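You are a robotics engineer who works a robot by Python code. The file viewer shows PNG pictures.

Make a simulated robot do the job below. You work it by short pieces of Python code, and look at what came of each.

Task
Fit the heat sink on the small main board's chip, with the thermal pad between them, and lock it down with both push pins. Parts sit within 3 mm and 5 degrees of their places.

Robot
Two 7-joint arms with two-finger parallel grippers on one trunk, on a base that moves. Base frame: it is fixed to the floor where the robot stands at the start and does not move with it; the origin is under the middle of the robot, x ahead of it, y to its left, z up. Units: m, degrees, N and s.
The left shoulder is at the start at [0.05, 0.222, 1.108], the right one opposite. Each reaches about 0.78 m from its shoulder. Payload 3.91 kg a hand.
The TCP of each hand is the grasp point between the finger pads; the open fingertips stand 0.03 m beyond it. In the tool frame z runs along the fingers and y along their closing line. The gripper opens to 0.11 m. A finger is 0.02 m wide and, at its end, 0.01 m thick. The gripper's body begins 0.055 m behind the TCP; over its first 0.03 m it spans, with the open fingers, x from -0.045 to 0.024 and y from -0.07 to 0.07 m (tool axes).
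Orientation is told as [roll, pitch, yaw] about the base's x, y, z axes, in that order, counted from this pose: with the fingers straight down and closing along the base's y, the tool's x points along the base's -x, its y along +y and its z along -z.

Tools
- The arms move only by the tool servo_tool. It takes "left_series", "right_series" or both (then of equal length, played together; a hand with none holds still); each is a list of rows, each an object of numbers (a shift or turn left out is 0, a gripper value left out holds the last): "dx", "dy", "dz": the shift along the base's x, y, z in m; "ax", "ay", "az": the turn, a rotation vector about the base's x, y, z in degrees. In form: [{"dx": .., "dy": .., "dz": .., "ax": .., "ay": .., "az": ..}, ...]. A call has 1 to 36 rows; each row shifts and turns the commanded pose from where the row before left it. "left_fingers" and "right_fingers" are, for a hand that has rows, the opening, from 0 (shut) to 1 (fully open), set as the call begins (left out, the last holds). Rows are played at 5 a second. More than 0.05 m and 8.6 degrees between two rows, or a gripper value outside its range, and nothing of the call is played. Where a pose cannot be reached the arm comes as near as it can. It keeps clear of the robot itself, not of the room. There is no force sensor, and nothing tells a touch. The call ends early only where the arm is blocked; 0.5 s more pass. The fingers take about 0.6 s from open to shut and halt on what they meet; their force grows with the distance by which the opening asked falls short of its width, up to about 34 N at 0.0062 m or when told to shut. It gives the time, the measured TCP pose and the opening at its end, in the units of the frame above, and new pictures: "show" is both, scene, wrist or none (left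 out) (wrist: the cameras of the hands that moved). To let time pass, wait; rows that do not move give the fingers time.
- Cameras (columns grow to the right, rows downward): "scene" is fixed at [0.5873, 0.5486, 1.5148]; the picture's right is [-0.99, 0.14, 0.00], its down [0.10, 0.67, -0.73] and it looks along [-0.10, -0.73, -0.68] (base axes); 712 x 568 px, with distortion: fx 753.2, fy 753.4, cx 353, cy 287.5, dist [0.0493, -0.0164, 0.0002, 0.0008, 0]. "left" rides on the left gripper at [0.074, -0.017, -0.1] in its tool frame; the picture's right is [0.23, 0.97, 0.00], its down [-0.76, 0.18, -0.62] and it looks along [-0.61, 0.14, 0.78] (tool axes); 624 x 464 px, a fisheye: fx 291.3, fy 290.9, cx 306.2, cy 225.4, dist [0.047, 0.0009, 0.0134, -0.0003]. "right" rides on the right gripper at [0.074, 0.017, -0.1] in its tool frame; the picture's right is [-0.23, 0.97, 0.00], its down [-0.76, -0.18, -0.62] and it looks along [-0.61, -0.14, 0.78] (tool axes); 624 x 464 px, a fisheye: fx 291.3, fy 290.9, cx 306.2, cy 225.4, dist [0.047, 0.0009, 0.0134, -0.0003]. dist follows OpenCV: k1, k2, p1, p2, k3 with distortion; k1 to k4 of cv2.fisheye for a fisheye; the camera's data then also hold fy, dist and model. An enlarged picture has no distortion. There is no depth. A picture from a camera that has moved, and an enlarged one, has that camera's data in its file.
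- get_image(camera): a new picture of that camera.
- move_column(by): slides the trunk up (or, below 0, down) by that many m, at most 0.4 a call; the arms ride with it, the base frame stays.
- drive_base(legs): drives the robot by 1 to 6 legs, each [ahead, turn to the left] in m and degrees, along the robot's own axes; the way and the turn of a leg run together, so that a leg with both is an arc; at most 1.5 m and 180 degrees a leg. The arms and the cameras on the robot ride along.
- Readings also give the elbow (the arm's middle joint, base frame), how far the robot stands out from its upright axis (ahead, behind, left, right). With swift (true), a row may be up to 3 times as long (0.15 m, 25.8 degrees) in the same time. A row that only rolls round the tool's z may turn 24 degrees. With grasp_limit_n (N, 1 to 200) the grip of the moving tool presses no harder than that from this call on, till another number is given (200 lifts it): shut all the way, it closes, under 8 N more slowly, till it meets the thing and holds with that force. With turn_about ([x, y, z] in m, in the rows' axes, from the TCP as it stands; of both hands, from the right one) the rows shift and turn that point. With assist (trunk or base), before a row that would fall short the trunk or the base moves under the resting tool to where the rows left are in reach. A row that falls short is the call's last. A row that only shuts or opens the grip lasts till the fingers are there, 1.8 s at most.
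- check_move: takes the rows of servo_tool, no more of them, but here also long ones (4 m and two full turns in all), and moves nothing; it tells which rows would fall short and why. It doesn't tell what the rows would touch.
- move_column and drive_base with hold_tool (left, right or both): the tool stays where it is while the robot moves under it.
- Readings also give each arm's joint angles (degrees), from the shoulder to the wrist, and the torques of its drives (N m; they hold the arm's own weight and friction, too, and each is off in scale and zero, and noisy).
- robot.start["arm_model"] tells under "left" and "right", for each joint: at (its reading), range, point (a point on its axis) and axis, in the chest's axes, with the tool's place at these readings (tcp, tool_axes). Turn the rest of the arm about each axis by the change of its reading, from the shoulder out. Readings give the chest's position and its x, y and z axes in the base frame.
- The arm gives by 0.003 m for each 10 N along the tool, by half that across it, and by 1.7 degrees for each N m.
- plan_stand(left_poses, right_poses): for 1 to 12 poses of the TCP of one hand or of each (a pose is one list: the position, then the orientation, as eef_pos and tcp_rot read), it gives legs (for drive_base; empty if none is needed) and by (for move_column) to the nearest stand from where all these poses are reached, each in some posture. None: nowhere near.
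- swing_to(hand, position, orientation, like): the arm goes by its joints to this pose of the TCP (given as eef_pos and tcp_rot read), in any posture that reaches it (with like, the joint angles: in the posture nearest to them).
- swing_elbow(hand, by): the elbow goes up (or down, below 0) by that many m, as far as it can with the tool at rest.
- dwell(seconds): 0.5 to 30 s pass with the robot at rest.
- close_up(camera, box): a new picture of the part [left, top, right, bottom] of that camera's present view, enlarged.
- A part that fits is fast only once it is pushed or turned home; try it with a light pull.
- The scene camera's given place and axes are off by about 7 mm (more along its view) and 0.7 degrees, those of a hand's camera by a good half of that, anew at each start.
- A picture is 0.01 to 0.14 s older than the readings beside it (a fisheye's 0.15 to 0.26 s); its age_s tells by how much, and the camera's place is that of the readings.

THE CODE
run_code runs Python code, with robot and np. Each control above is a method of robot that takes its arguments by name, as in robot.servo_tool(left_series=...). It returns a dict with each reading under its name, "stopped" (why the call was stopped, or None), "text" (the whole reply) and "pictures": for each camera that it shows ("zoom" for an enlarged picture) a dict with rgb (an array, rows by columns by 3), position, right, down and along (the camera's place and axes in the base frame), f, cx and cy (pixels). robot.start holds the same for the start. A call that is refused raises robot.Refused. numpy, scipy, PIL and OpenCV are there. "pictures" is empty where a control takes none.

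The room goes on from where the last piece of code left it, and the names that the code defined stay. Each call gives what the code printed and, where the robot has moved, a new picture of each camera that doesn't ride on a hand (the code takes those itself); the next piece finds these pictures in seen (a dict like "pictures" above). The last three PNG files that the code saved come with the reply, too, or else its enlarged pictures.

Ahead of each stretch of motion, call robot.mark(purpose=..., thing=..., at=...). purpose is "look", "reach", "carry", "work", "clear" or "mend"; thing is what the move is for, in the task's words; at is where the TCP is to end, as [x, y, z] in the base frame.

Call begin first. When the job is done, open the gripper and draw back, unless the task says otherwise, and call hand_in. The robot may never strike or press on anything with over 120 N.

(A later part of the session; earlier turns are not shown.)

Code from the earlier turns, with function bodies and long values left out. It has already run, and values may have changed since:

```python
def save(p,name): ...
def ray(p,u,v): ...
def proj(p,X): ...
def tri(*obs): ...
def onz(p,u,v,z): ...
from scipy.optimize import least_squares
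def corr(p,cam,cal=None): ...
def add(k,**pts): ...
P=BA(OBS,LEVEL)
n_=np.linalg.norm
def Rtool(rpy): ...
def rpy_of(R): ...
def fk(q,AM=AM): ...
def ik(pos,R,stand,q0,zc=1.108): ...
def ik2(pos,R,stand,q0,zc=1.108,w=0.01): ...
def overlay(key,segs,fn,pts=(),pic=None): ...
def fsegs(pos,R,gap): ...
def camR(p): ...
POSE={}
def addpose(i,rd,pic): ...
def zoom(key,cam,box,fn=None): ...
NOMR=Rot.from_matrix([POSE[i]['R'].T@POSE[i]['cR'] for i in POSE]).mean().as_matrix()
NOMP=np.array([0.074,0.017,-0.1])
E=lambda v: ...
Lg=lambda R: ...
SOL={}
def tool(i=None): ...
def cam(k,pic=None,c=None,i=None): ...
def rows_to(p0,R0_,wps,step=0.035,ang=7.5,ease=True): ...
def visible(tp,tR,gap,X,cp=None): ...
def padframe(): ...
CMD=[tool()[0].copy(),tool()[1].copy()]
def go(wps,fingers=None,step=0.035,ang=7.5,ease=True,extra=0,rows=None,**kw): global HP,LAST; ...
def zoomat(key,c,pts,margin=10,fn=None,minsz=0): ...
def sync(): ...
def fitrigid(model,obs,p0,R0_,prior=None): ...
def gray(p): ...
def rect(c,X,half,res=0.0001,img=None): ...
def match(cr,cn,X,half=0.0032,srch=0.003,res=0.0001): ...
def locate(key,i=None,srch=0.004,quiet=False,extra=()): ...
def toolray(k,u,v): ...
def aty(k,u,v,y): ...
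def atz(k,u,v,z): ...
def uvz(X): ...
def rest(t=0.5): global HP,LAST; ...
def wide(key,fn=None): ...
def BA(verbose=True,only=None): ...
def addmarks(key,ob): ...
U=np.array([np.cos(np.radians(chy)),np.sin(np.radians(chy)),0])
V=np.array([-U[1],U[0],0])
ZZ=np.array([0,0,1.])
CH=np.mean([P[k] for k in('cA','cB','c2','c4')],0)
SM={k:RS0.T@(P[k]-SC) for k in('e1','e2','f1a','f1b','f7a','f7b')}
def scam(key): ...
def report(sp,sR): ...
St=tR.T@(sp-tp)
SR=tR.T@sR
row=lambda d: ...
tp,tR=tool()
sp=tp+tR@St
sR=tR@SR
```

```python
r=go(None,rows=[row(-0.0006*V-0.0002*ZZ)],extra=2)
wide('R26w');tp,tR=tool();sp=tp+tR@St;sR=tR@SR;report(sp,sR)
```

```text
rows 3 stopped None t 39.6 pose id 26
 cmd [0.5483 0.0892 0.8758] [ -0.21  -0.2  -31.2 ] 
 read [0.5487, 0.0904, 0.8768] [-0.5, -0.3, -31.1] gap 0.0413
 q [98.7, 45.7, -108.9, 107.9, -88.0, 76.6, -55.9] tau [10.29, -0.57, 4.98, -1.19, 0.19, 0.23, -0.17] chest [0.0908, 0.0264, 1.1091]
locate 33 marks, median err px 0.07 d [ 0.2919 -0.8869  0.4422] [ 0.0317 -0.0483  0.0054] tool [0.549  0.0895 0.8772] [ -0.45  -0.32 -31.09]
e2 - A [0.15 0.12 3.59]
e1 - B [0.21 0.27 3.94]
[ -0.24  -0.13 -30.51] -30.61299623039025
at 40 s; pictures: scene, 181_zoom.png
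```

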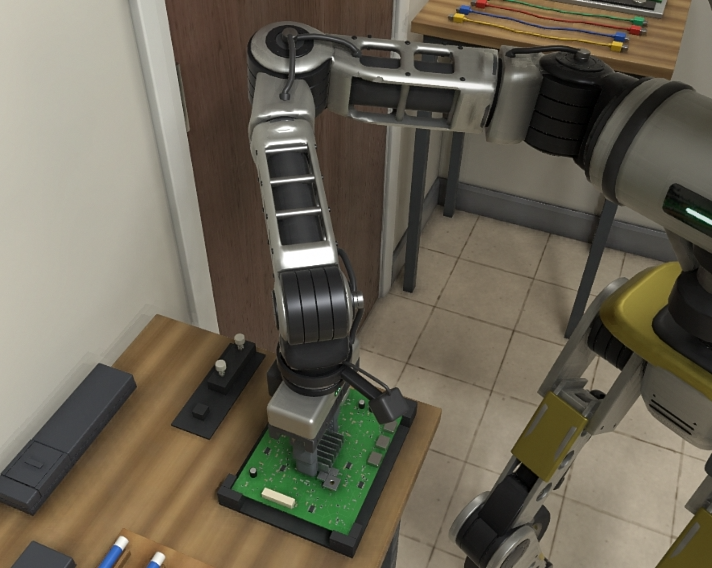

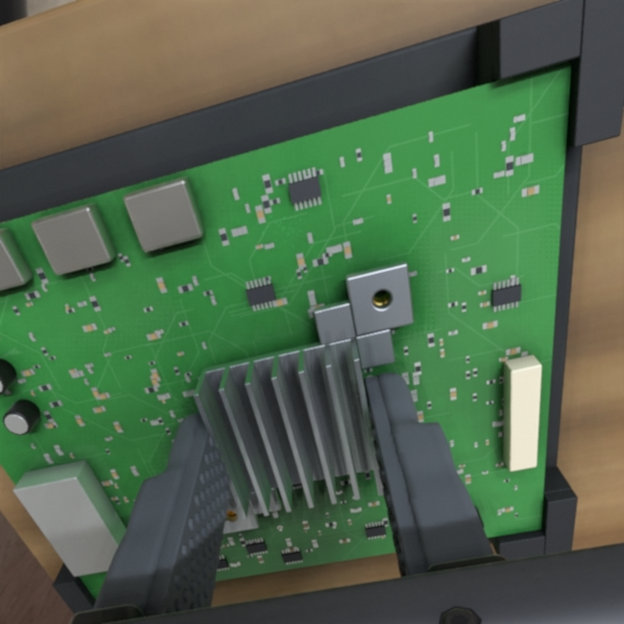

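```python
robot.mark(purpose='clear',thing='heat sink',at=[float(v) for v in tool()[0]+0.035*ZZ])
r=go(None,rows=[dict(dx=0.0)],fingers=0.49,extra=0)
wide('R27w');tp,tR=tool()
zoomat('R27s','right',[sp+sR@SM[k] for k in SM]+[P['A']],14,'a.png')
zoomat('S27s','scene',[sp+sR@SM[k] for k in SM]+[P['A']],18,'b.png')
```

```text
rows 1 stopped None t 40.2 pose id 27
 cmd [0.5483 0.0892 0.8758] [ -0.21  -0.2  -31.2 ] 
 read [0.5484, 0.0903, 0.875] [-0.5, -0.3, -31.1] gap 0.054
 q [98.6, 45.6, -109.0, 107.9, -88.1, 76.6, -55.9] tau [10.67, -0.13, 5.9, -1.07, 0.15, -0.02, -0.21] chest [0.0909, 0.0263, 1.1091]
locate 31 marks, median err px 0.08 d [ 0.5195 -1.3027  0.7673] [-0.0229 -0.0766 -0.0163] tool [0.5489 0.089  0.8758] [ -0.48  -0.38 -31.12]
at 40 s; pictures: scene, a.png, b.png
```

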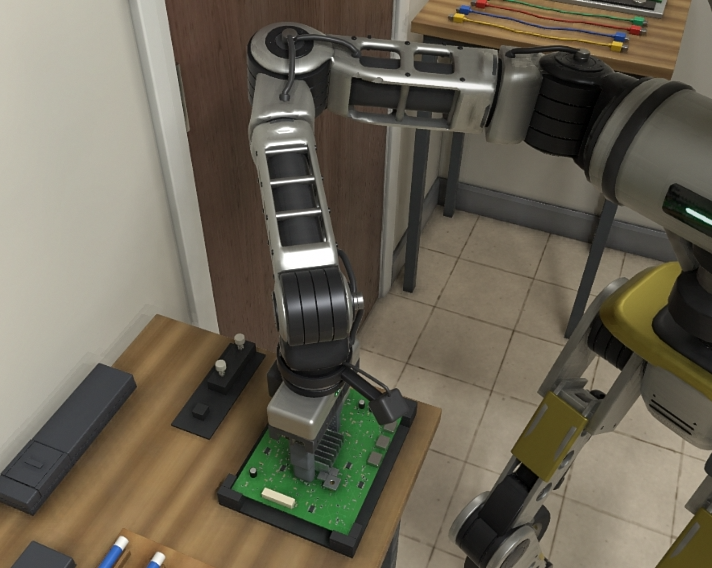

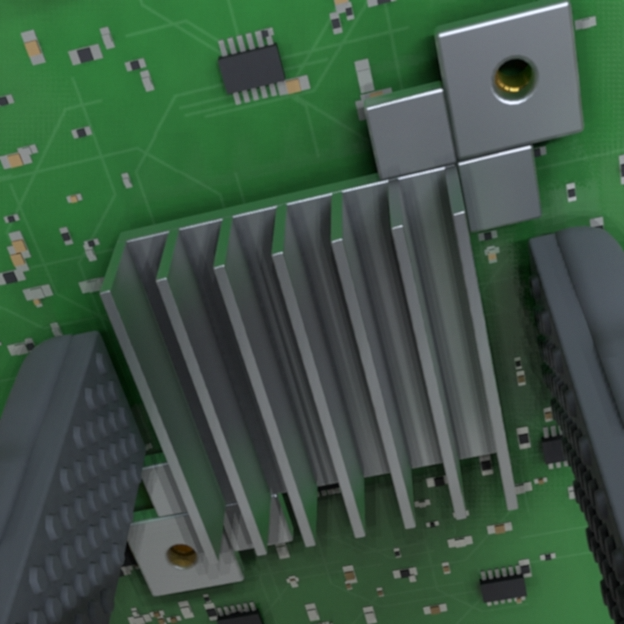

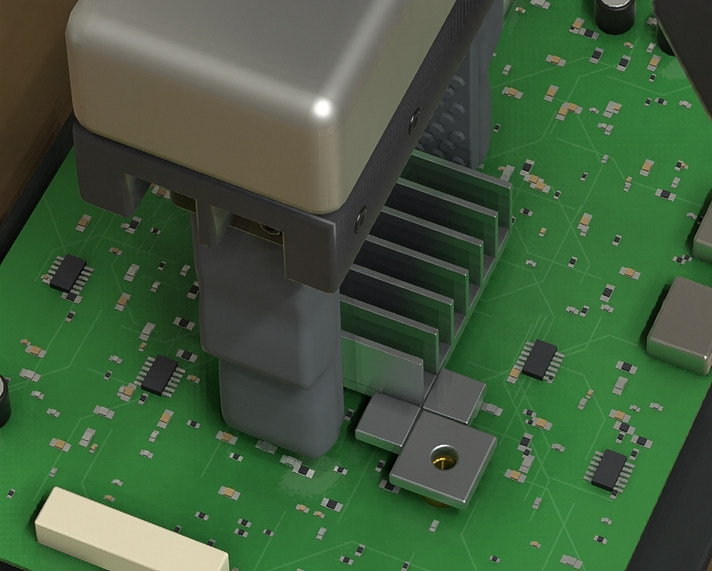

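```python
c1,c2=cam('R27s'),scam('S27s')
sp,sR=fitrigid(SM,[(c1,'e2',514,79),(c1,'e1',182,554),(c1,'f7b',107,292),(c1,'f1b',458,213),(c1,'f1a',513,509),(c2,'e2',443.5,458),(c2,'f1b',422,361),(c2,'f7b',511,186)],sp,sR)
report(sp,sR);HA=sp+sR@SM['e2'];HB=sp+sR@SM['e1'];SINK=(sp.copy(),sR.copy())
def circ(c,r,ax=np.eye(3),n=24):
    a=np.linspace(0,2*np.pi,n+1);q=[c+r*(np.cos(t)*ax[:,0]+np.sin(t)*ax[:,1]) for t in a];return list(zip(q[:-1],q[1:]))
s=[]
for k in('pin1','pin2'): s+=circ(P[k],0.006)+circ(P[k]-0.008*ZZ,0.006)+circ(np.r_[P[k][:2],P['k1'][2]],0.002)
overlay('pins',s,'a.png',pic=cam('pins'));overlay('R12k',s,'b.png',pic=cam('R12k'))
scp=cam('a')['position']
for yaw in(-45,-50,-55,-60,-76,-100,-105):
    R=Rtool([0,0,yaw]);out=[]
    for H in(HA,HB,P['pin2']-0.02*ZZ,P['pin1']-0.02*ZZ):
        for dz in(0.028,0.012):
            t=H+(dz+0.03)*ZZ;c=t+R@NOMP;d=(scp-H)/n_(scp-H)
            out.append((visible(t,R,0.012,H,scp),round(n_(np.cross(c-H,d))*1000)))
    print(yaw,out)
```

```text
scene fix 39 [1.0854 0.6921]
fit res [ 0.8  0.5  0.5  0.6 -2.8 -0.9  0.1  0.3  0.7 -1.3 -0.1 -0.2 -1.4  0.5 -0.6 -0.1]
e2 - A [ 0.19 -0.44  3.19]
e1 - B [ 0.52 -0.01  2.81]
[  0.27   0.1  -30.23] -30.61299623039025
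-45 [(False, 57), (False, 53), (True, 61), (False, 55), (True, 60), (False, 52), (True, 67), (False, 58)]
-50 [(True, 51), (False, 47), (True, 55), (False, 49), (True, 56), (False, 47), (True, 62), (False, 53)]
-55 [(True, 45), (False, 40), (True, 50), (False, 43), (True, 51), (True, 42), (True, 58), (False, 48)]
-60 [(True, 38), (False, 34), (True, 44), (False, 37), (True, 48), (True, 38), (True, 54), (True, 44)]
-76 [(True, 22), (False, 14), (True, 33), (True, 24), (True, 46), (True, 35), (True, 50), (True, 39)]
-100 [(True, 31), (True, 26), (True, 45), (True, 37), (True, 64), (True, 56), (True, 66), (True, 57)]
-105 [(True, 37), (True, 32), (True, 50), (True, 43), (True, 70), (True, 62), (True, 71), (True, 62)]
at 40 s; pictures: a.png, b.png
```

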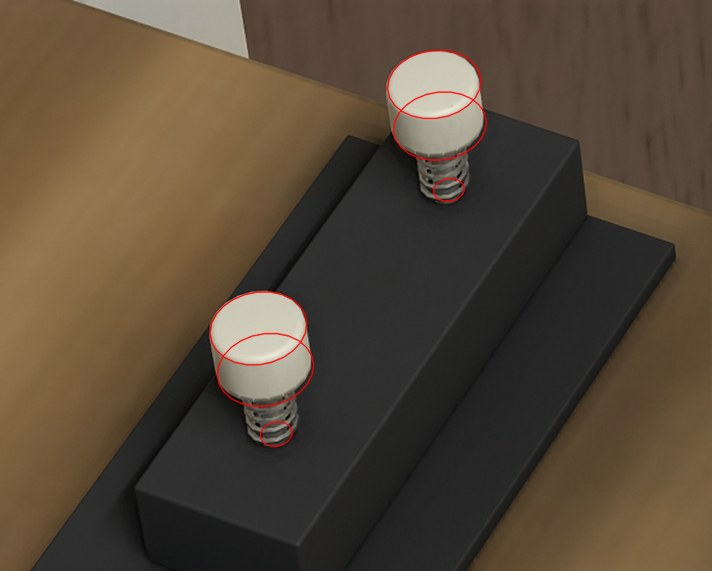

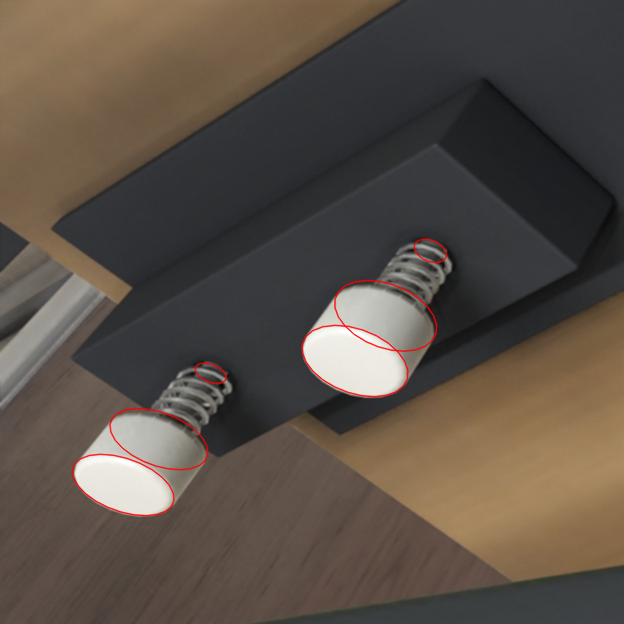

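```python
RPK=Rtool([0,0,-35]);GP=P['pin2']+(0.03-0.0065)*ZZ
wps=[(CMD[0]+[0.001,-0.001,0.028],CMD[1]),(np.array([0.595,0.03,0.912]),Rtool([0,0,-33])),(GP+[-0.003,0.004,0.026],RPK),(GP+[0,0,0.02],RPK)]
robot.mark(purpose='reach',thing='first push pin',at=[float(v) for v in GP])
r=go(wps,step=0.024,extra=2)
zoomat('R28k','right',[P[k] for k in('pin1','pin2','k1','k2','k3')],14,'a.png')
zoomat('R28b','right',[P['B'],P['B']+[0.05,0.04,0],P['B']+[-0.02,-0.02,0],CH],10,'c.png');ob=locate('R28b')
zoomat('S28s','scene',[sp+sR@SM[k] for k in SM],18,'b.png')
```

```text
rows 11 stopped None t 42.5 pose id 28
 cmd [ 0.6474 -0.0358  0.9015] [  0.   0. -35.] 
 read [0.6478, -0.035, 0.9024] [-0.2, 0.1, -34.9] gap 0.054
 q [101.9, 65.5, -108.2, 99.2, -86.2, 82.1, -80.4] tau [9.65, -1.55, 5.91, -1.01, 0.08, 0.07, -0.13] chest [0.0909, 0.0263, 1.1088]
Traceback (most recent call last):
  File "code57", line 7, in <module>
    zoomat('R28b','right',[P['B'],P['B']+[0.05,0.04,0],P['B']+[-0.02,-0.02,0],CH],10,'c.png');ob=locate('R28b')
    ~~~~~~^^^^^^^^^^^^^^^^^^^^^^^^^^^^^^^^^^^^^^^^^^^^^^^^^^^^^^^^^^^^^^^^^^^^^^^^^^^^^^^^^^^
  File "code18", line 20, in zoomat
    return zoom(key,c,[max(0,m[0]-h[0]),max(0,m[1]-h[1]),min(W,m[0]+h[0]),min(H,m[1]+h[1])],fn)
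  File "code16", line 10, in zoom
    Z[key]=robot.close_up(camera=cam,box=[int(round(b)) for b in box])['pictures']['zoom'];CAM[key]=cam;PID[key]=max(POSE)
           ~~~~~~~~~~~~~~^^^^^^^^^^^^^^^^^^^^^^^^^^^^^^^^^^^^^^^^^^^^^
Refused: -37 is not a number from 0 to 464
at 43 s; pictures: scene, a.png
```

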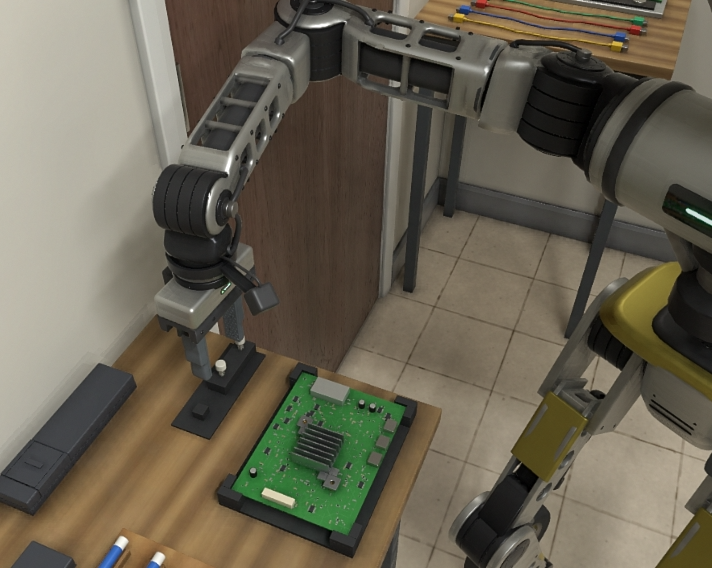

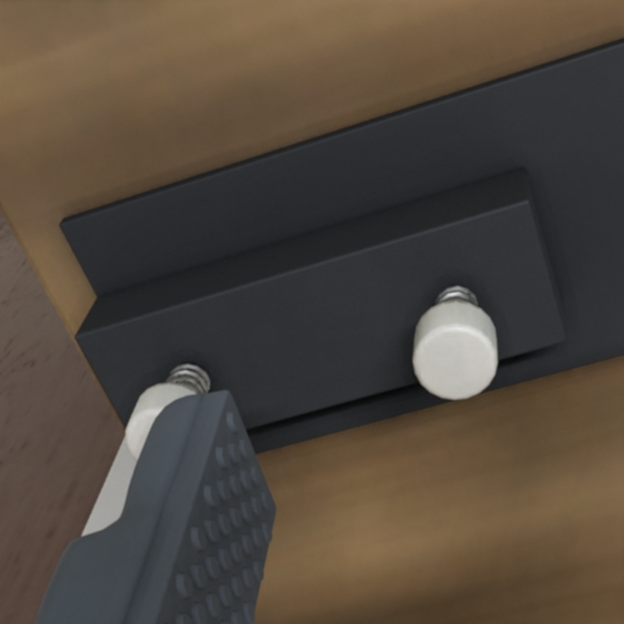

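```python
def locpts(obs,i=None):
    i=max(POSE) if i is None else i;q=POSE[i];nm=SOL['nom']
    def res(x):
        SOL[('pose',i)]=x;tp,tR=tool(i)
        return np.r_[np.concatenate([proj(cam(k),P[n])[0]-[u,v] for k,n,u,v in obs])/1.5,(x[:3]-[0.0002,-0.0008,0.0005])/0.0008,x[3:]/0.0015,(tp+tR@(NOMP+nm[:3])-q['cp'])/0.0008,Lg(tR@NOMR@E(nm[3:])@q['cR'].T)/0.0015]
    s=least_squares(res,np.zeros(6),x_scale=0.001,loss='soft_l1');res(s.x)
    print('locpts',(s.fun[:2*len(obs)]*1.5).round(1),'d',s.x[:3]*1000,'tool',tool(i)[0],rpy_of(tool(i)[1]).round(2))
locpts([('R28k','t3',60,222),('R28k','k3',76,337),('R28k','k1',529,201),('R28k','k2',565,341),('R28k','pin2',455,363)])
zoomat('S28s','scene',[sp+sR@SM[k] for k in SM],14,'b.png')
zoomat('S28k','scene',[P['pin2'],P['pin1'],P['k1']],22,'a.png')
tp,tR=tool();print('pin in tool',tR.T@(P['pin2']-tp)*1000)
overlay('S28k',fsegs(tp,tR,0.0552),'a.png',pic=cam('S28k'))
```

```text
locpts [-0.   1.8 -0.1 -1.3 -0.2  0.   1.  -0.3 -0.5 -0.6] d [-0.3081 -0.6391 -0.7494] tool [ 0.6475 -0.0356  0.9017] [ -0.17   0.09 -34.93]
pin in tool [-0.0729 -0.0541 43.6173]
at 43 s; pictures: b.png, a.png
```

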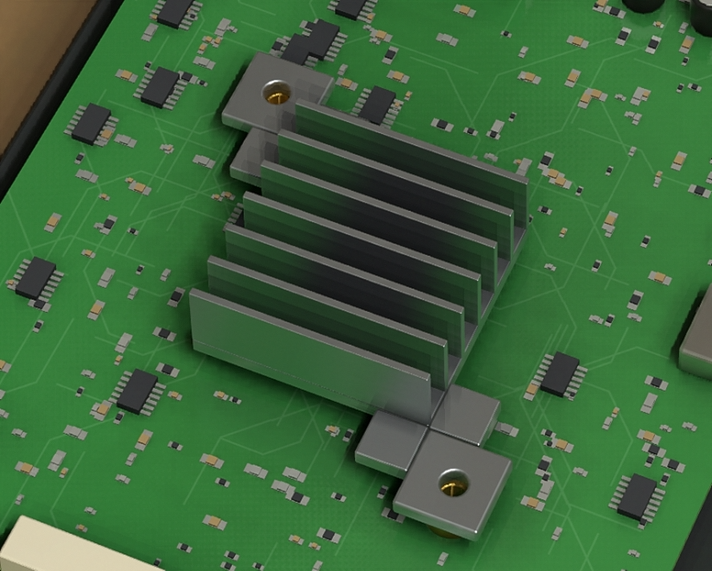

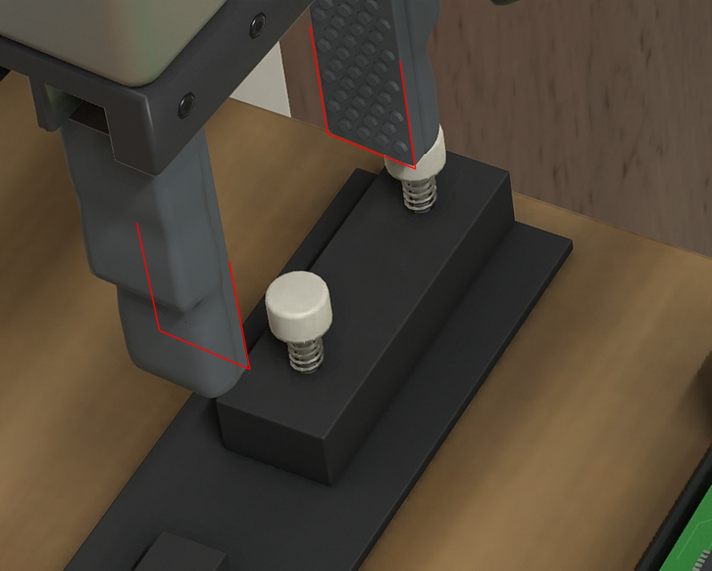

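```python
c2=scam('S28s')
sp,sR=fitrigid(SM,[(cam('R27s'),'e2',514,79),(cam('R27s'),'e1',182,554),(cam('R27s'),'f1a',513,509),(cam('R27s'),'f1b',458,213),(c2,'e2',453.5,482.5),(c2,'e1',276.5,92),(c2,'f1b',430,376),(c2,'f7b',526,179),(c2,'f1a',191,291),(c2,'f7a',296,101)],*SINK)
report(sp,sR);HA=sp+sR@SM['e2'];HB=sp+sR@SM['e1'];SINK=(sp.copy(),sR.copy())
sync();GP=P['pin2']+(0.03-0.009)*ZZ
r=go([(GP,RPK)],fingers=0.22,step=0.006,extra=2,grasp_limit_n=30)
zoomat('R29k','right',[P[k] for k in('pin1','pin2','k1','k2','k3')],14,'a.png')
zoomat('S29k','scene',[P['pin2'],P['pin1'],P['k1']],22,'b.png')
```

```text
scene fix 46 [1.2447 0.7043]
fit res [ 0.   0.2  0.1  1.2  0.6 -1.1 -0.6  0.4  0.4 -0.1  0.1  1.  -1.7 -0.6  1.8  0.9 -0.2 -0.   0.3 -0.6]
e2 - A [ 0.05 -0.54  3.42]
e1 - B [ 0.46 -0.03  3.01]
[  0.19   0.2  -30.16] -30.61299623039025
sync [0.1031 0.1551 0.1169] [-0.0905  0.1732  0.0662]
rows 7 stopped None t 44.0 pose id 29
 cmd [ 0.6474 -0.0358  0.879 ] [  0.   0. -35.] 
 read [0.6485, -0.0362, 0.8803] [-0.1, -0.2, -35.2] gap 0.0242
 q [102.0, 64.8, -112.1, 99.2, -87.0, 78.2, -79.6] tau [9.08, -1.27, 6.08, -1.09, 0.12, 0.03, -0.16] chest [0.0911, 0.0269, 1.1047]
at 44 s; pictures: scene, a.png, b.png
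```

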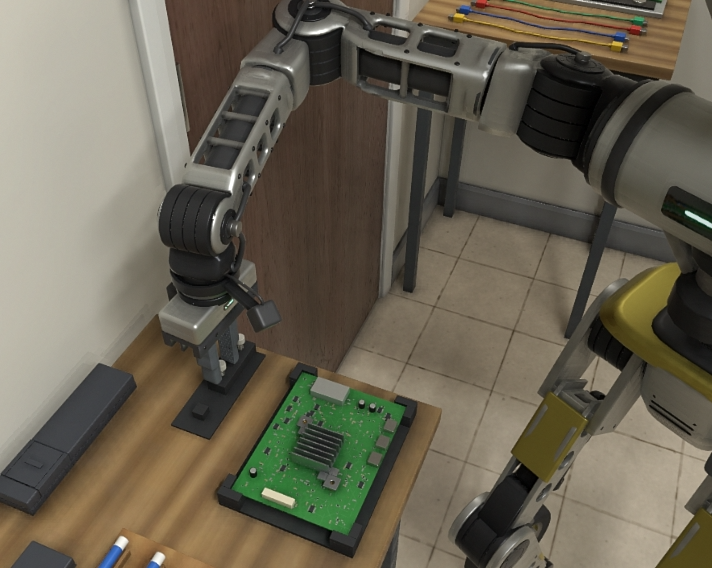

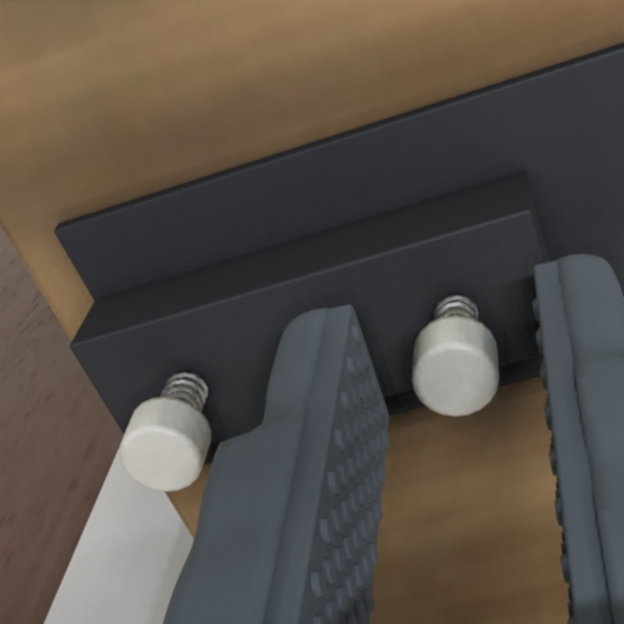

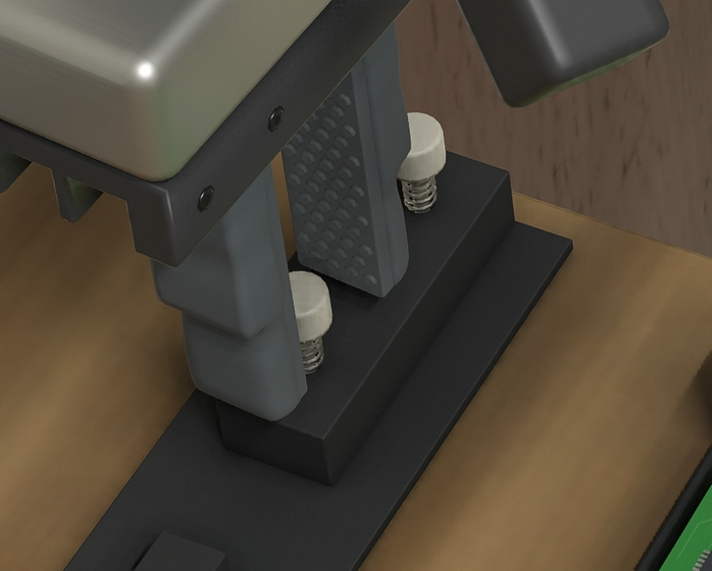

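```python
locpts([('R29k','t3',55,228),('R29k','k3',70,346),('R29k','k1',531,210),('R29k','pin2',455,380),('R29k','pin1',162,458)])
tp,tR=tool();pt=tR.T@(P['pin2']-tp);print('pin in tool',pt*1000)
assert abs(pt[1])<0.0009
r=go(None,rows=[dict(dx=0.0)],fingers=0.0,grasp_limit_n=30)
zoomat('R30k','right',[P[k] for k in('pin1','pin2','k1','k2','k3')],14,'a.png')
zoomat('S30k','scene',[P['pin2'],P['pin1'],P['k1']],22,'b.png')
```

```text
locpts [ 0.   1.1  1.2 -1.7 -0.1 -0.3  0.8 -0.6 -3.2  0.4] d [-1.1437  0.8692 -0.7869] tool [ 0.6474 -0.0353  0.8795] [ -0.04  -0.23 -35.22]
pin in tool [-0.2079 -0.3433 21.4807]
rows 1 stopped None t 45.0 pose id 30
 cmd [ 0.6474 -0.0358  0.879 ] [  0.   0. -35.] 
 read [0.6484, -0.0362, 0.8803] [-0.1, -0.2, -35.2] gap 0.0109
 q [102.0, 64.8, -112.1, 99.2, -87.0, 78.2, -79.6] tau [9.53, -1.54, 6.01, -1.39, 0.14, 0.06, -0.18] chest [0.0911, 0.0269, 1.1047]
at 45 s; pictures: scene, a.png, b.png
```

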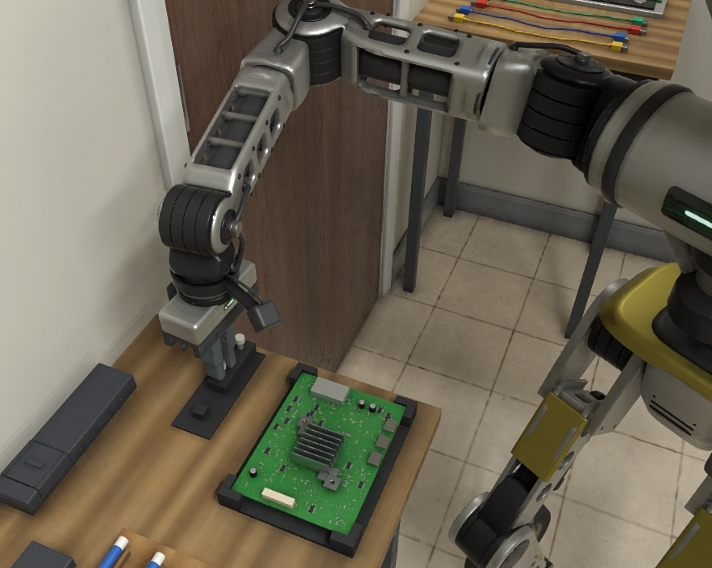

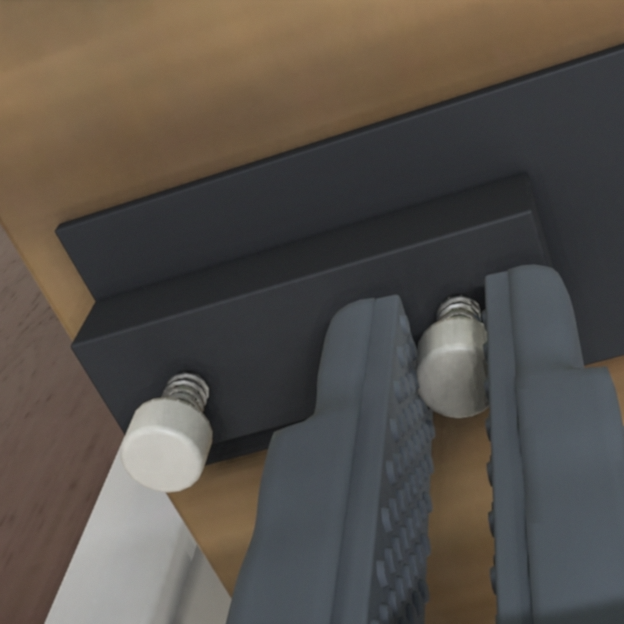

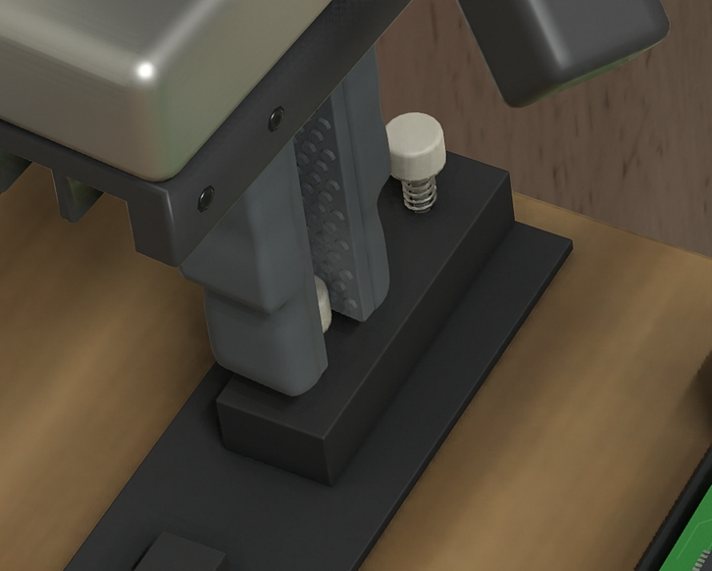

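```python
robot.mark(purpose='carry',thing='first push pin',at=[float(v) for v in HB+0.045*ZZ])
r=go([(CMD[0]+0.026*ZZ,CMD[1])],step=0.006,extra=2)
tp,tR=tool()
zoomat('R31k','right',[P[k] for k in('pin1','k1','k2','k3','t3')]+[tp+0.02*tR[:,2]],14,'c.png')
zoomat('R31p','right',[tp+0.02*tR[:,2],tp+0.06*tR[:,2]],16,'a.png')
zoomat('S31p','scene',[tp+0.025*tR[:,2],tp+0.06*tR[:,2]],20,'b.png')
```

```text
rows 8 stopped None t 46.7 pose id 31
 cmd [ 0.6474 -0.0358  0.905 ] [  0.   0. -35.] 
 read [0.647, -0.0337, 0.9062] [-0.1, -0.2, -35.2] gap 0.0109
 q [104.4, 65.2, -110.3, 99.6, -85.5, 82.0, -79.8] tau [9.71, -2.43, 6.13, -1.44, 0.16, 0.14, -0.13] chest [0.0911, 0.0269, 1.1047]
at 47 s; pictures: scene, c.png, a.png, b.png
```

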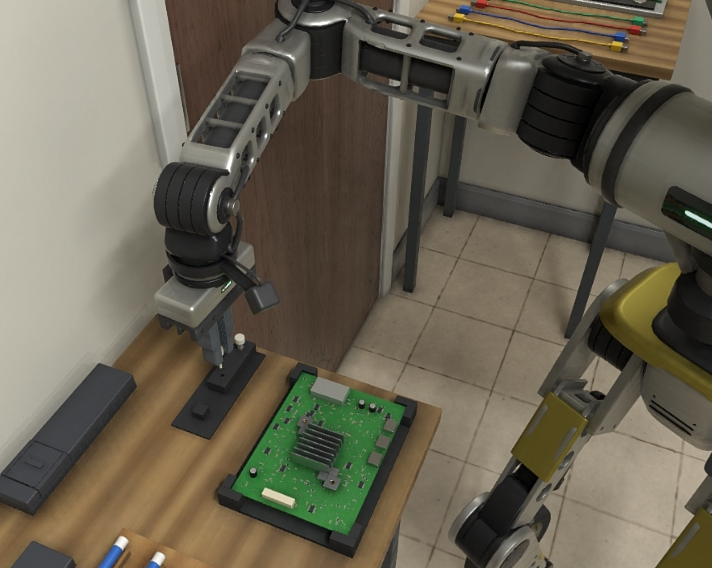

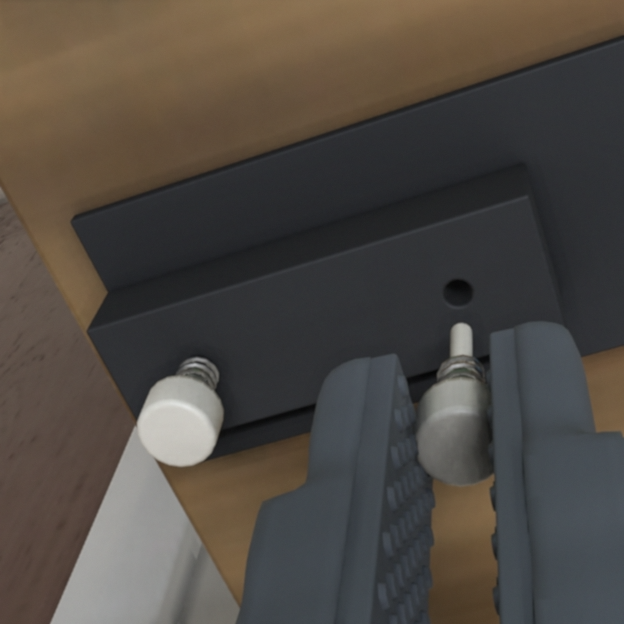

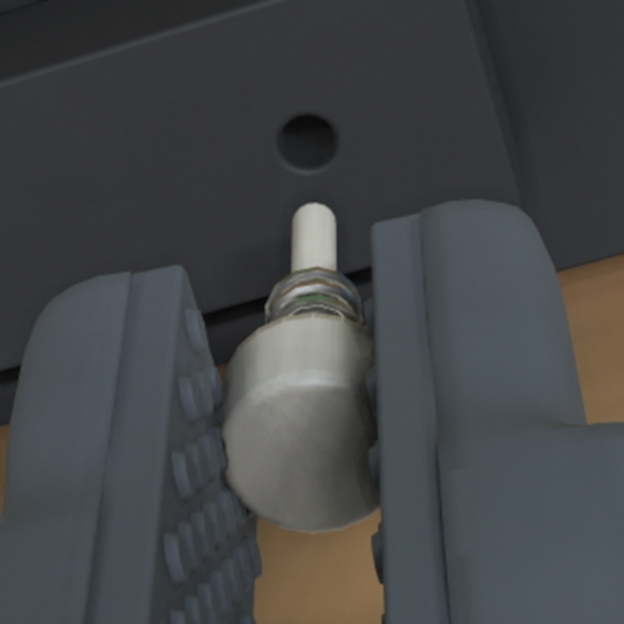

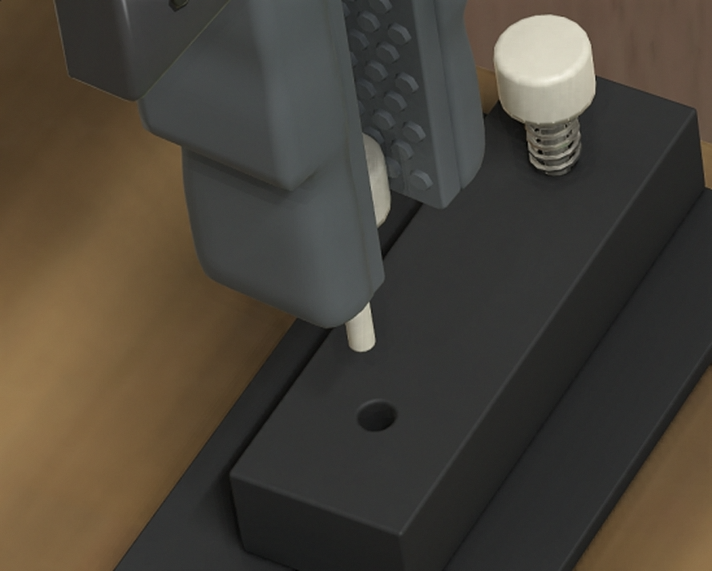

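```python
locpts([('R31k','t3',71,219),('R31k','k3',87,332),('R31k','k1',529,195),('R31k','pin1',177,436)])
tp,tR=tool()
h,e=tri((cam('R31p'),307.5,143),(cam('S31p'),377,415));print('holder hole',h,e,P['pin2'],P['k1'][2])
t,e=tri((cam('R31p'),314.5,223),(cam('S31p'),362,341));print('tip',t,e,'rel hole',(t-h)*1000);TIP=tR.T@(t-tp);print('tip in tool',TIP*1000)
for z in(0.050,0.052,0.054,0.056): print(z,atz('R31p',314.5,223,z)*1000)
print('head top',atz('R31p',307,456,0.0215)*1000)
c=cam('R31p');print('shaft dia',n_(onz(c,292,240,t[2])-onz(c,337,240,t[2]))*1000,'holder hole dia',n_(onz(c,277,143,h[2])-onz(c,339,143,h[2]))*1000)
c=cam('R15s');print('bush hole',n_(onz(c,493,93,P['A'][2])-onz(c,529,93,P['A'][2]))*1000)
c=cam('R27s');print('ear hole',n_(onz(c,492,79,HA[2])-onz(c,536,79,HA[2]))*1000)
```

```text
locpts [ 0.8  2.1  1.4 -1.8 -0.3  0.9 -2.  -2.5] d [ 0.003  -1.1268 -1.0421] tool [ 0.647  -0.0348  0.9052] [  0.04  -0.25 -35.22]
holder hole [ 0.6475 -0.0358  0.8378] [np.float64(0.02641563549812236), np.float64(0.026415635498096182)] [ 0.6474 -0.0358  0.858 ] 0.837450224570992
tip [ 0.6476 -0.0352  0.8523] [np.float64(0.0739575936103087), np.float64(0.07395759361032826)] rel hole [ 0.1752  0.6538 14.5138]
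tip in tool [-0.4798  0.0553 52.848 ]
0.05 [ 0.9782  0.373  50.    ]
0.052 [ 0.0113  0.1446 52.    ]
0.054 [-0.9555 -0.0838 54.    ]
0.056 [-1.9223 -0.3123 56.    ]
head top [-0.7329 -0.4536 21.5   ]
shaft dia 3.316620221827895 holder hole dia 4.85637144372855
bush hole 4.36944227811302
ear hole 4.860305593183322
at 47 s; pictures: none, as the robot has not moved
```

```python
sync();RI=Rtool([0,0,-65])
def aim(H,Bu,h): 
    x=Bu+0.3*(H-Bu);x[2]=H[2]+h;return x-RI@TIP
T=aim(HB,P['B'],0.003)
wps=[(np.array([0.635,-0.023,0.917]),Rtool([0,0,-40])),(np.array([0.585,0.025,0.919]),Rtool([0,0,-56])),(T+[0.002,-0.002,0.008],RI),(T,RI)]
r=go(wps,step=0.016,ang=6,extra=3)
def pinstate(tag,H,Bu,pics=True):
    global tp,tR,tip
    zoomat('R%sw'%tag,'right',[H+[a,b,0] for a in(-.055,.055) for b in(-.04,.06)],5);locate('R%sw'%tag)
    tp,tR=tool();tip=tp+tR@TIP
    print('tip - bushing (u,v,z)',(uvz(tip)-uvz(Bu)).round(2),' tip - ear hole',(uvz(tip)-uvz(H)).round(2),'cmd-true',(uvz(CMD[0])-uvz(tp)).round(2))
    if pics:
        zoomat('R%sp'%tag,'right',[tp+0.02*tR[:,2],H],22,'a.png')
        zoomat('S%sp'%tag,'scene',[tp+0.025*tR[:,2],H],22,'b.png')
pinstate(32,HB,P['B'])
```

```text
sync [-0.3858  0.9674  0.1242] [-0.1106 -0.2318 -0.2236]
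rows 13 stopped None t 49.4 pose id 32
 cmd [0.5582 0.0502 0.9027] [  0.   0. -65.] 
 read [0.5581, 0.0509, 0.9026] [-0.1, 0.0, -65.1] gap 0.0109
 q [101.8, 54.3, -108.2, 112.3, -86.8, 79.5, -26.2] tau [9.61, -0.65, 5.84, -1.14, 0.12, 0.07, -0.12] chest [0.0901, 0.0253, 1.1108]
locate 37 marks, median err px 0.14 d [-0.3745 -1.2956  0.4306] [ 0.0003 -0.0458  0.356 ] tool [0.5577 0.0496 0.903 ] [ -0.06  -0.02 -64.74]
tip - bushing (u,v,z) [ 0.04 -0.82  6.35]  tip - ear hole [-0.43 -0.79  3.33] cmd-true [ 0.09  0.76 -0.33]
at 49 s; pictures: scene, a.png, b.png
```

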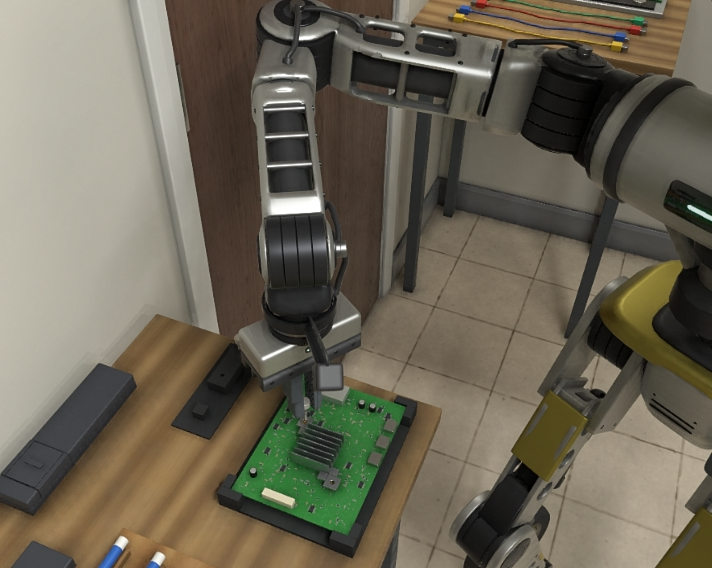

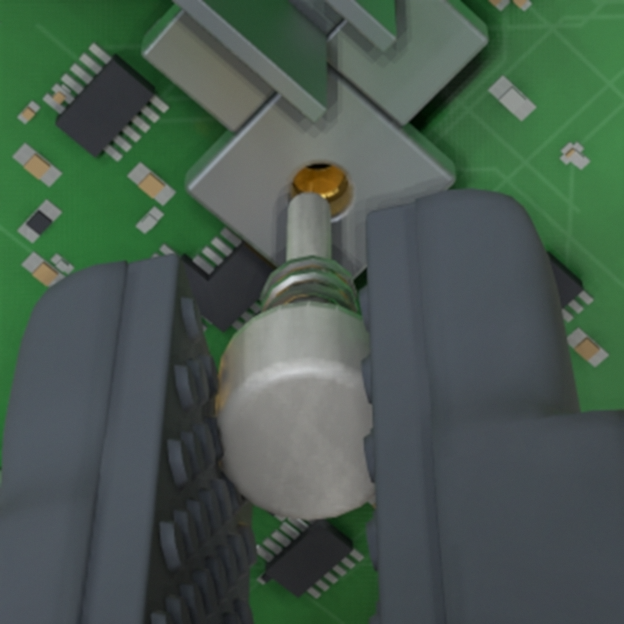

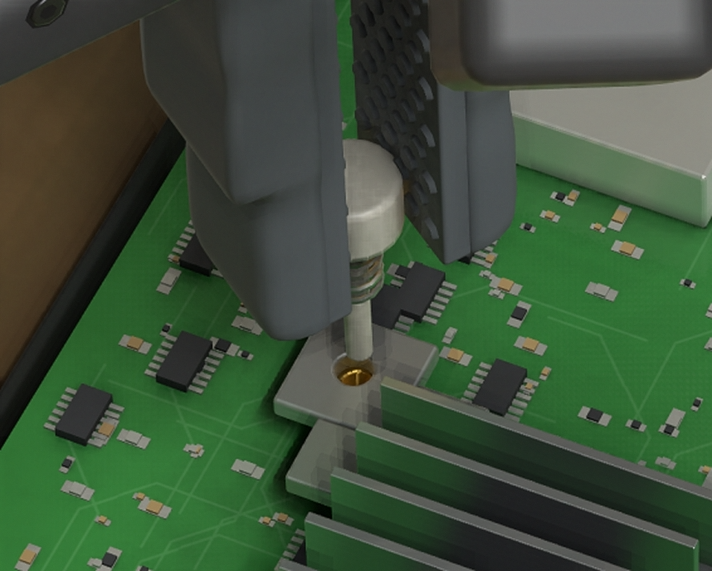

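```python
c1,c2=cam('R32p'),scam('S32p')
print('pred tip',proj(c1,tip),proj(c2,tip),'pred hole',proj(c1,HB),proj(c2,HB))
t,e=tri((c1,309.5,213),(c2,359,349));h,e2=tri((c1,322,193),(c2,352.5,371));print(uvz(t)-uvz(P['B']),e,uvz(h)-uvz(P['B']),e2)
s=circ(tip,0.00165)+circ(HB,0.0024)+circ(P['B'],0.0021)
overlay('R32p',s,'a.png',pic=c1);overlay('S32p',s,'b.png',pic=c2)
```

```text
scene fix 5 [1.9416 1.7225]
pred tip [[310.2248 212.9963]] [[358.7883 348.657 ]] pred hole [[321.7036 189.2336]] [[353.5208 369.7612]]
[ 0.0781 -0.9443  6.0985] [np.float64(0.0011922321944895728), np.float64(0.0011922321946730226)] [ 1.0489 -0.7096  1.6704] [np.float64(0.08425419700084205), np.float64(0.08425419700103451)]
at 49 s; pictures: a.png, b.png
```

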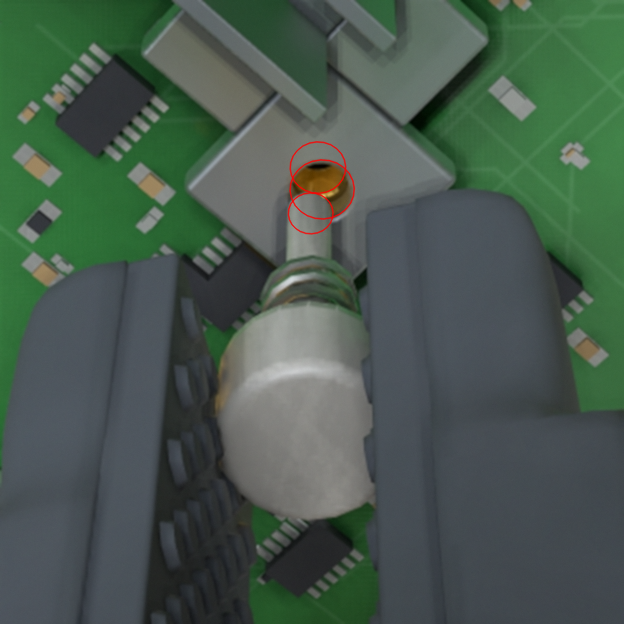

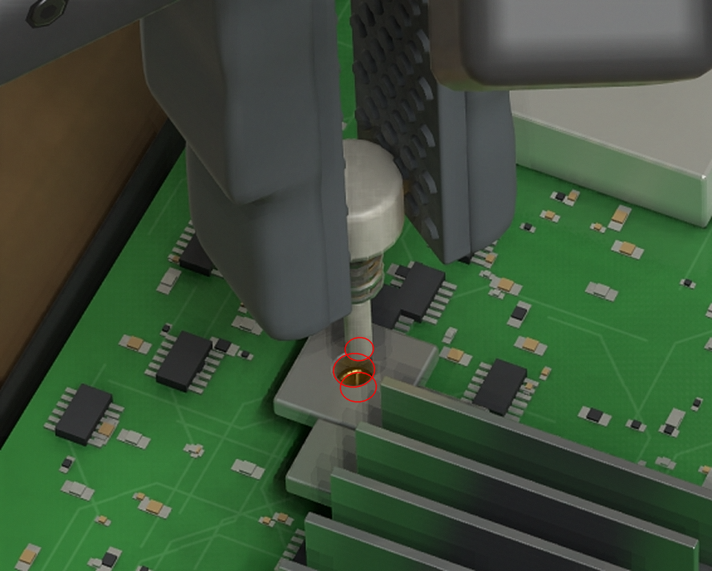

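```python
r=go(None,rows=[row(0.0001*U+0.0004*V-0.0014*ZZ),row(-0.0012*ZZ)],extra=2)
pinstate(33,HB,P['B'])
```

```text
rows 4 stopped None t 50.6 pose id 33
 cmd [0.5585 0.0505 0.9001] [  0.   0. -65.] 
 read [0.5588, 0.05, 0.9009] [-0.1, 0.0, -65.1] gap 0.0109
 q [101.4, 54.3, -108.3, 112.1, -87.1, 79.2, -26.3] tau [10.35, -0.71, 5.67, -0.87, 0.09, 0.06, -0.22] chest [0.0901, 0.0252, 1.1108]
locate 40 marks, median err px 0.1 d [ 0.1003  0.2605 -0.4257] [ 0.0415 -0.1051 -0.0747] tool [0.5589 0.0503 0.9005] [  0.01  -0.01 -65.17]
tip - bushing (u,v,z) [0.74 0.4  3.79]  tip - ear hole [0.27 0.44 0.78] cmd-true [-0.48 -0.01 -0.38]
at 51 s; pictures: scene, a.png, b.png
```

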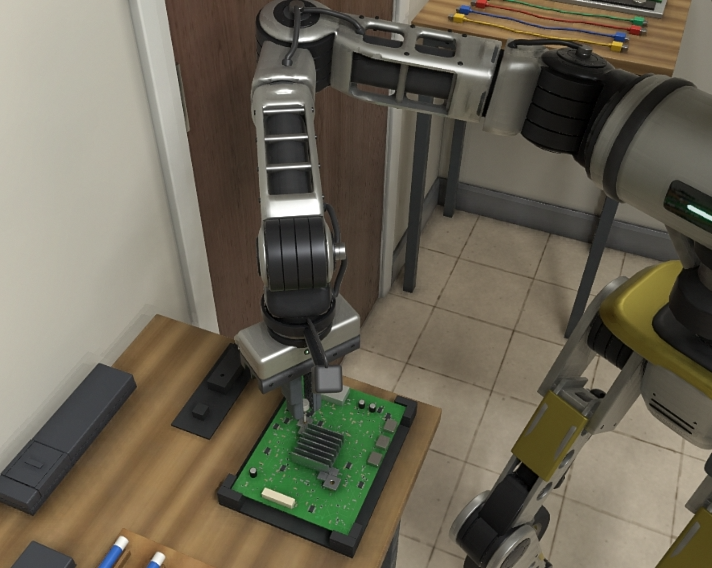

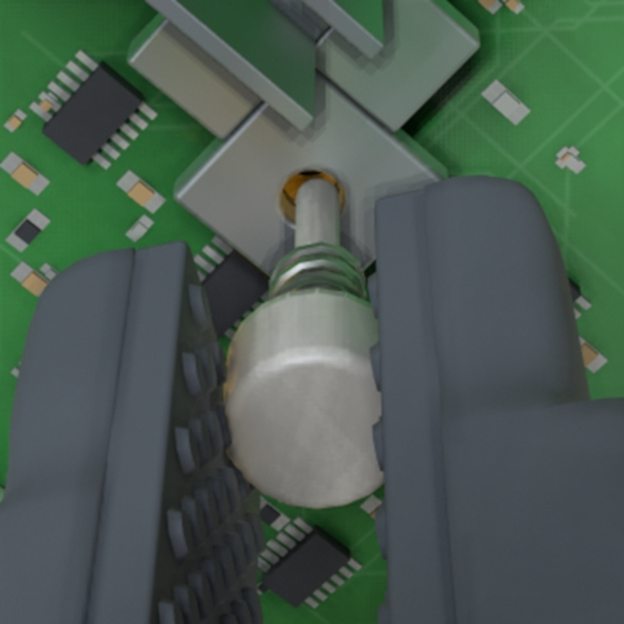

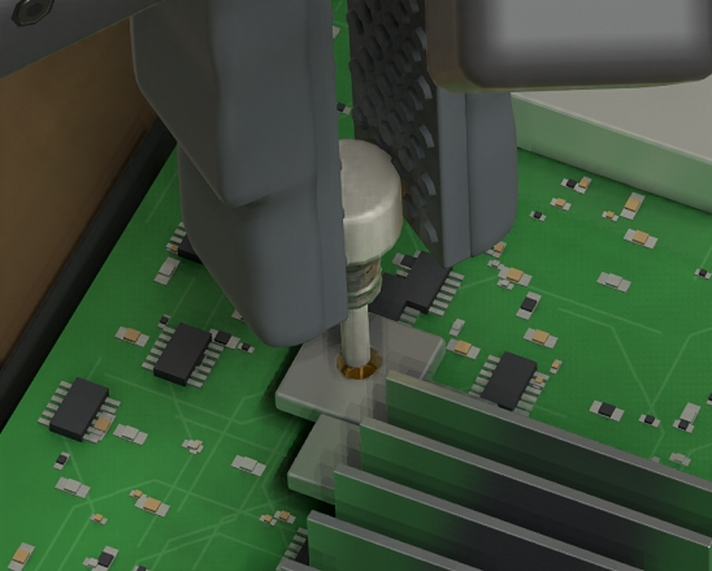

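```python
r=go(None,rows=[row(-0.0005*U-0.00035*V-0.0012*ZZ),row(-0.0018*ZZ)],extra=2)
pinstate(34,HB,P['B'])
```

```text
rows 4 stopped None t 51.5 pose id 34
 cmd [0.5579 0.0505 0.8971] [  0.   0. -65.] 
 read [0.5573, 0.0507, 0.8982] [-0.1, 0.0, -65.1] gap 0.0109
 q [101.1, 54.3, -108.4, 112.3, -87.4, 79.0, -26.1] tau [10.02, -1.27, 5.88, -1.24, 0.13, 0.08, -0.19] chest [0.0901, 0.0252, 1.1108]
locate 38 marks, median err px 0.08 d [ 0.4957 -1.1067 -0.1169] [-0.0047 -0.0525 -0.0795] tool [0.5578 0.0496 0.8981] [ -0.05  -0.03 -65.18]
tip - bushing (u,v,z) [ 0.11 -0.79  1.4 ]  tip - ear hole [-0.36 -0.76 -1.61] cmd-true [-0.38  0.78 -0.99]
at 52 s; pictures: scene, a.png, b.png
```

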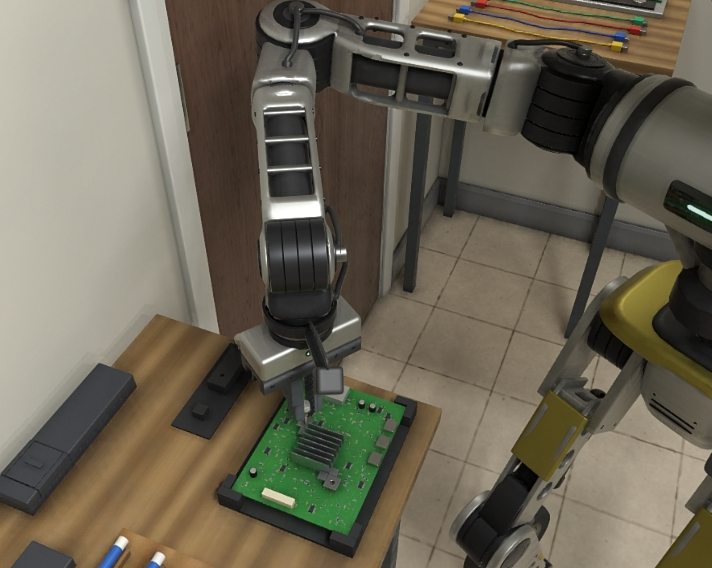

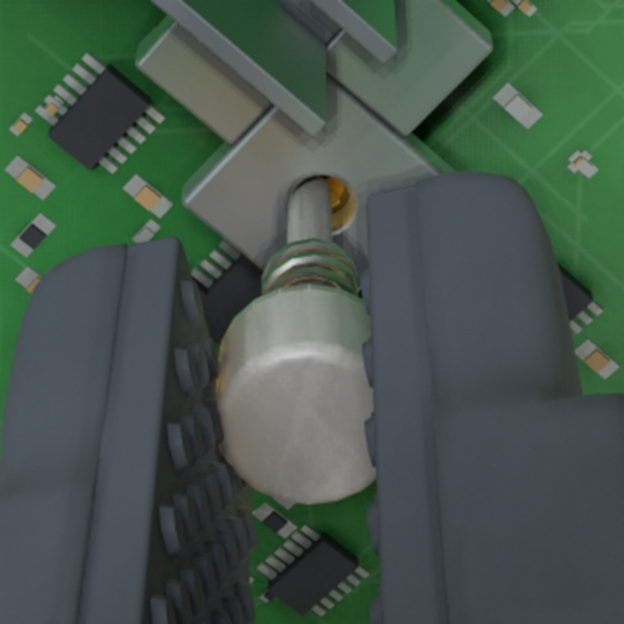

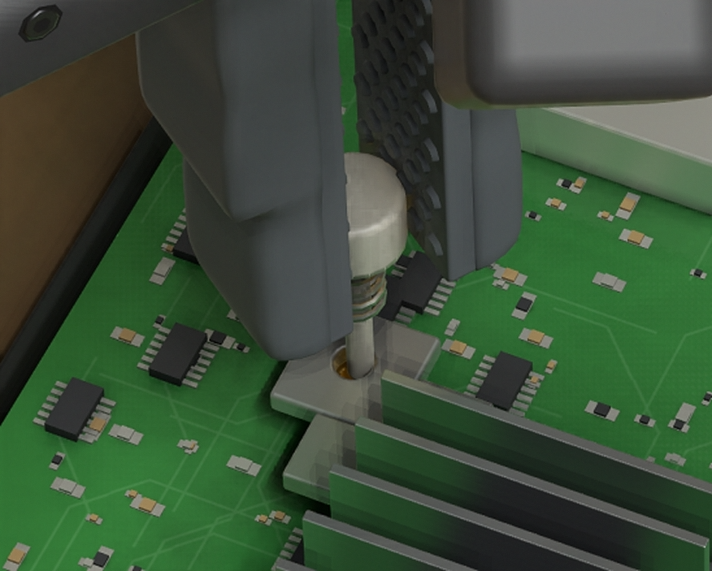

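```python
r=go(None,rows=[row(0.0002*V-0.0006*ZZ),row(-0.0012*ZZ),row(-0.0022*ZZ)],extra=2)
pinstate(35,HB,P['B'])
```

```text
rows 5 stopped None t 52.6 pose id 35
 cmd [0.558  0.0506 0.8931] [  0.   0. -65.] 
 read [0.5586, 0.0512, 0.8917] [-0.1, 0.0, -65.1] gap 0.0109
 q [100.5, 54.2, -108.6, 112.0, -87.9, 78.4, -26.2] tau [10.03, -0.99, 5.83, -1.36, 0.11, 0.12, -0.18] chest [0.0901, 0.0253, 1.1108]
locate 37 marks, median err px 0.09 d [ 0.0108 -1.5952  1.5956] [-0.0115 -0.0279 -0.0937] tool [0.5586 0.0496 0.8933] [ -0.08  -0.02 -65.19]
tip - bushing (u,v,z) [ 0.79 -0.39 -3.39]  tip - ear hole [ 0.32 -0.35 -6.4 ] cmd-true [-1.07  0.55 -0.2 ]
at 53 s; pictures: scene, a.png, b.png
```

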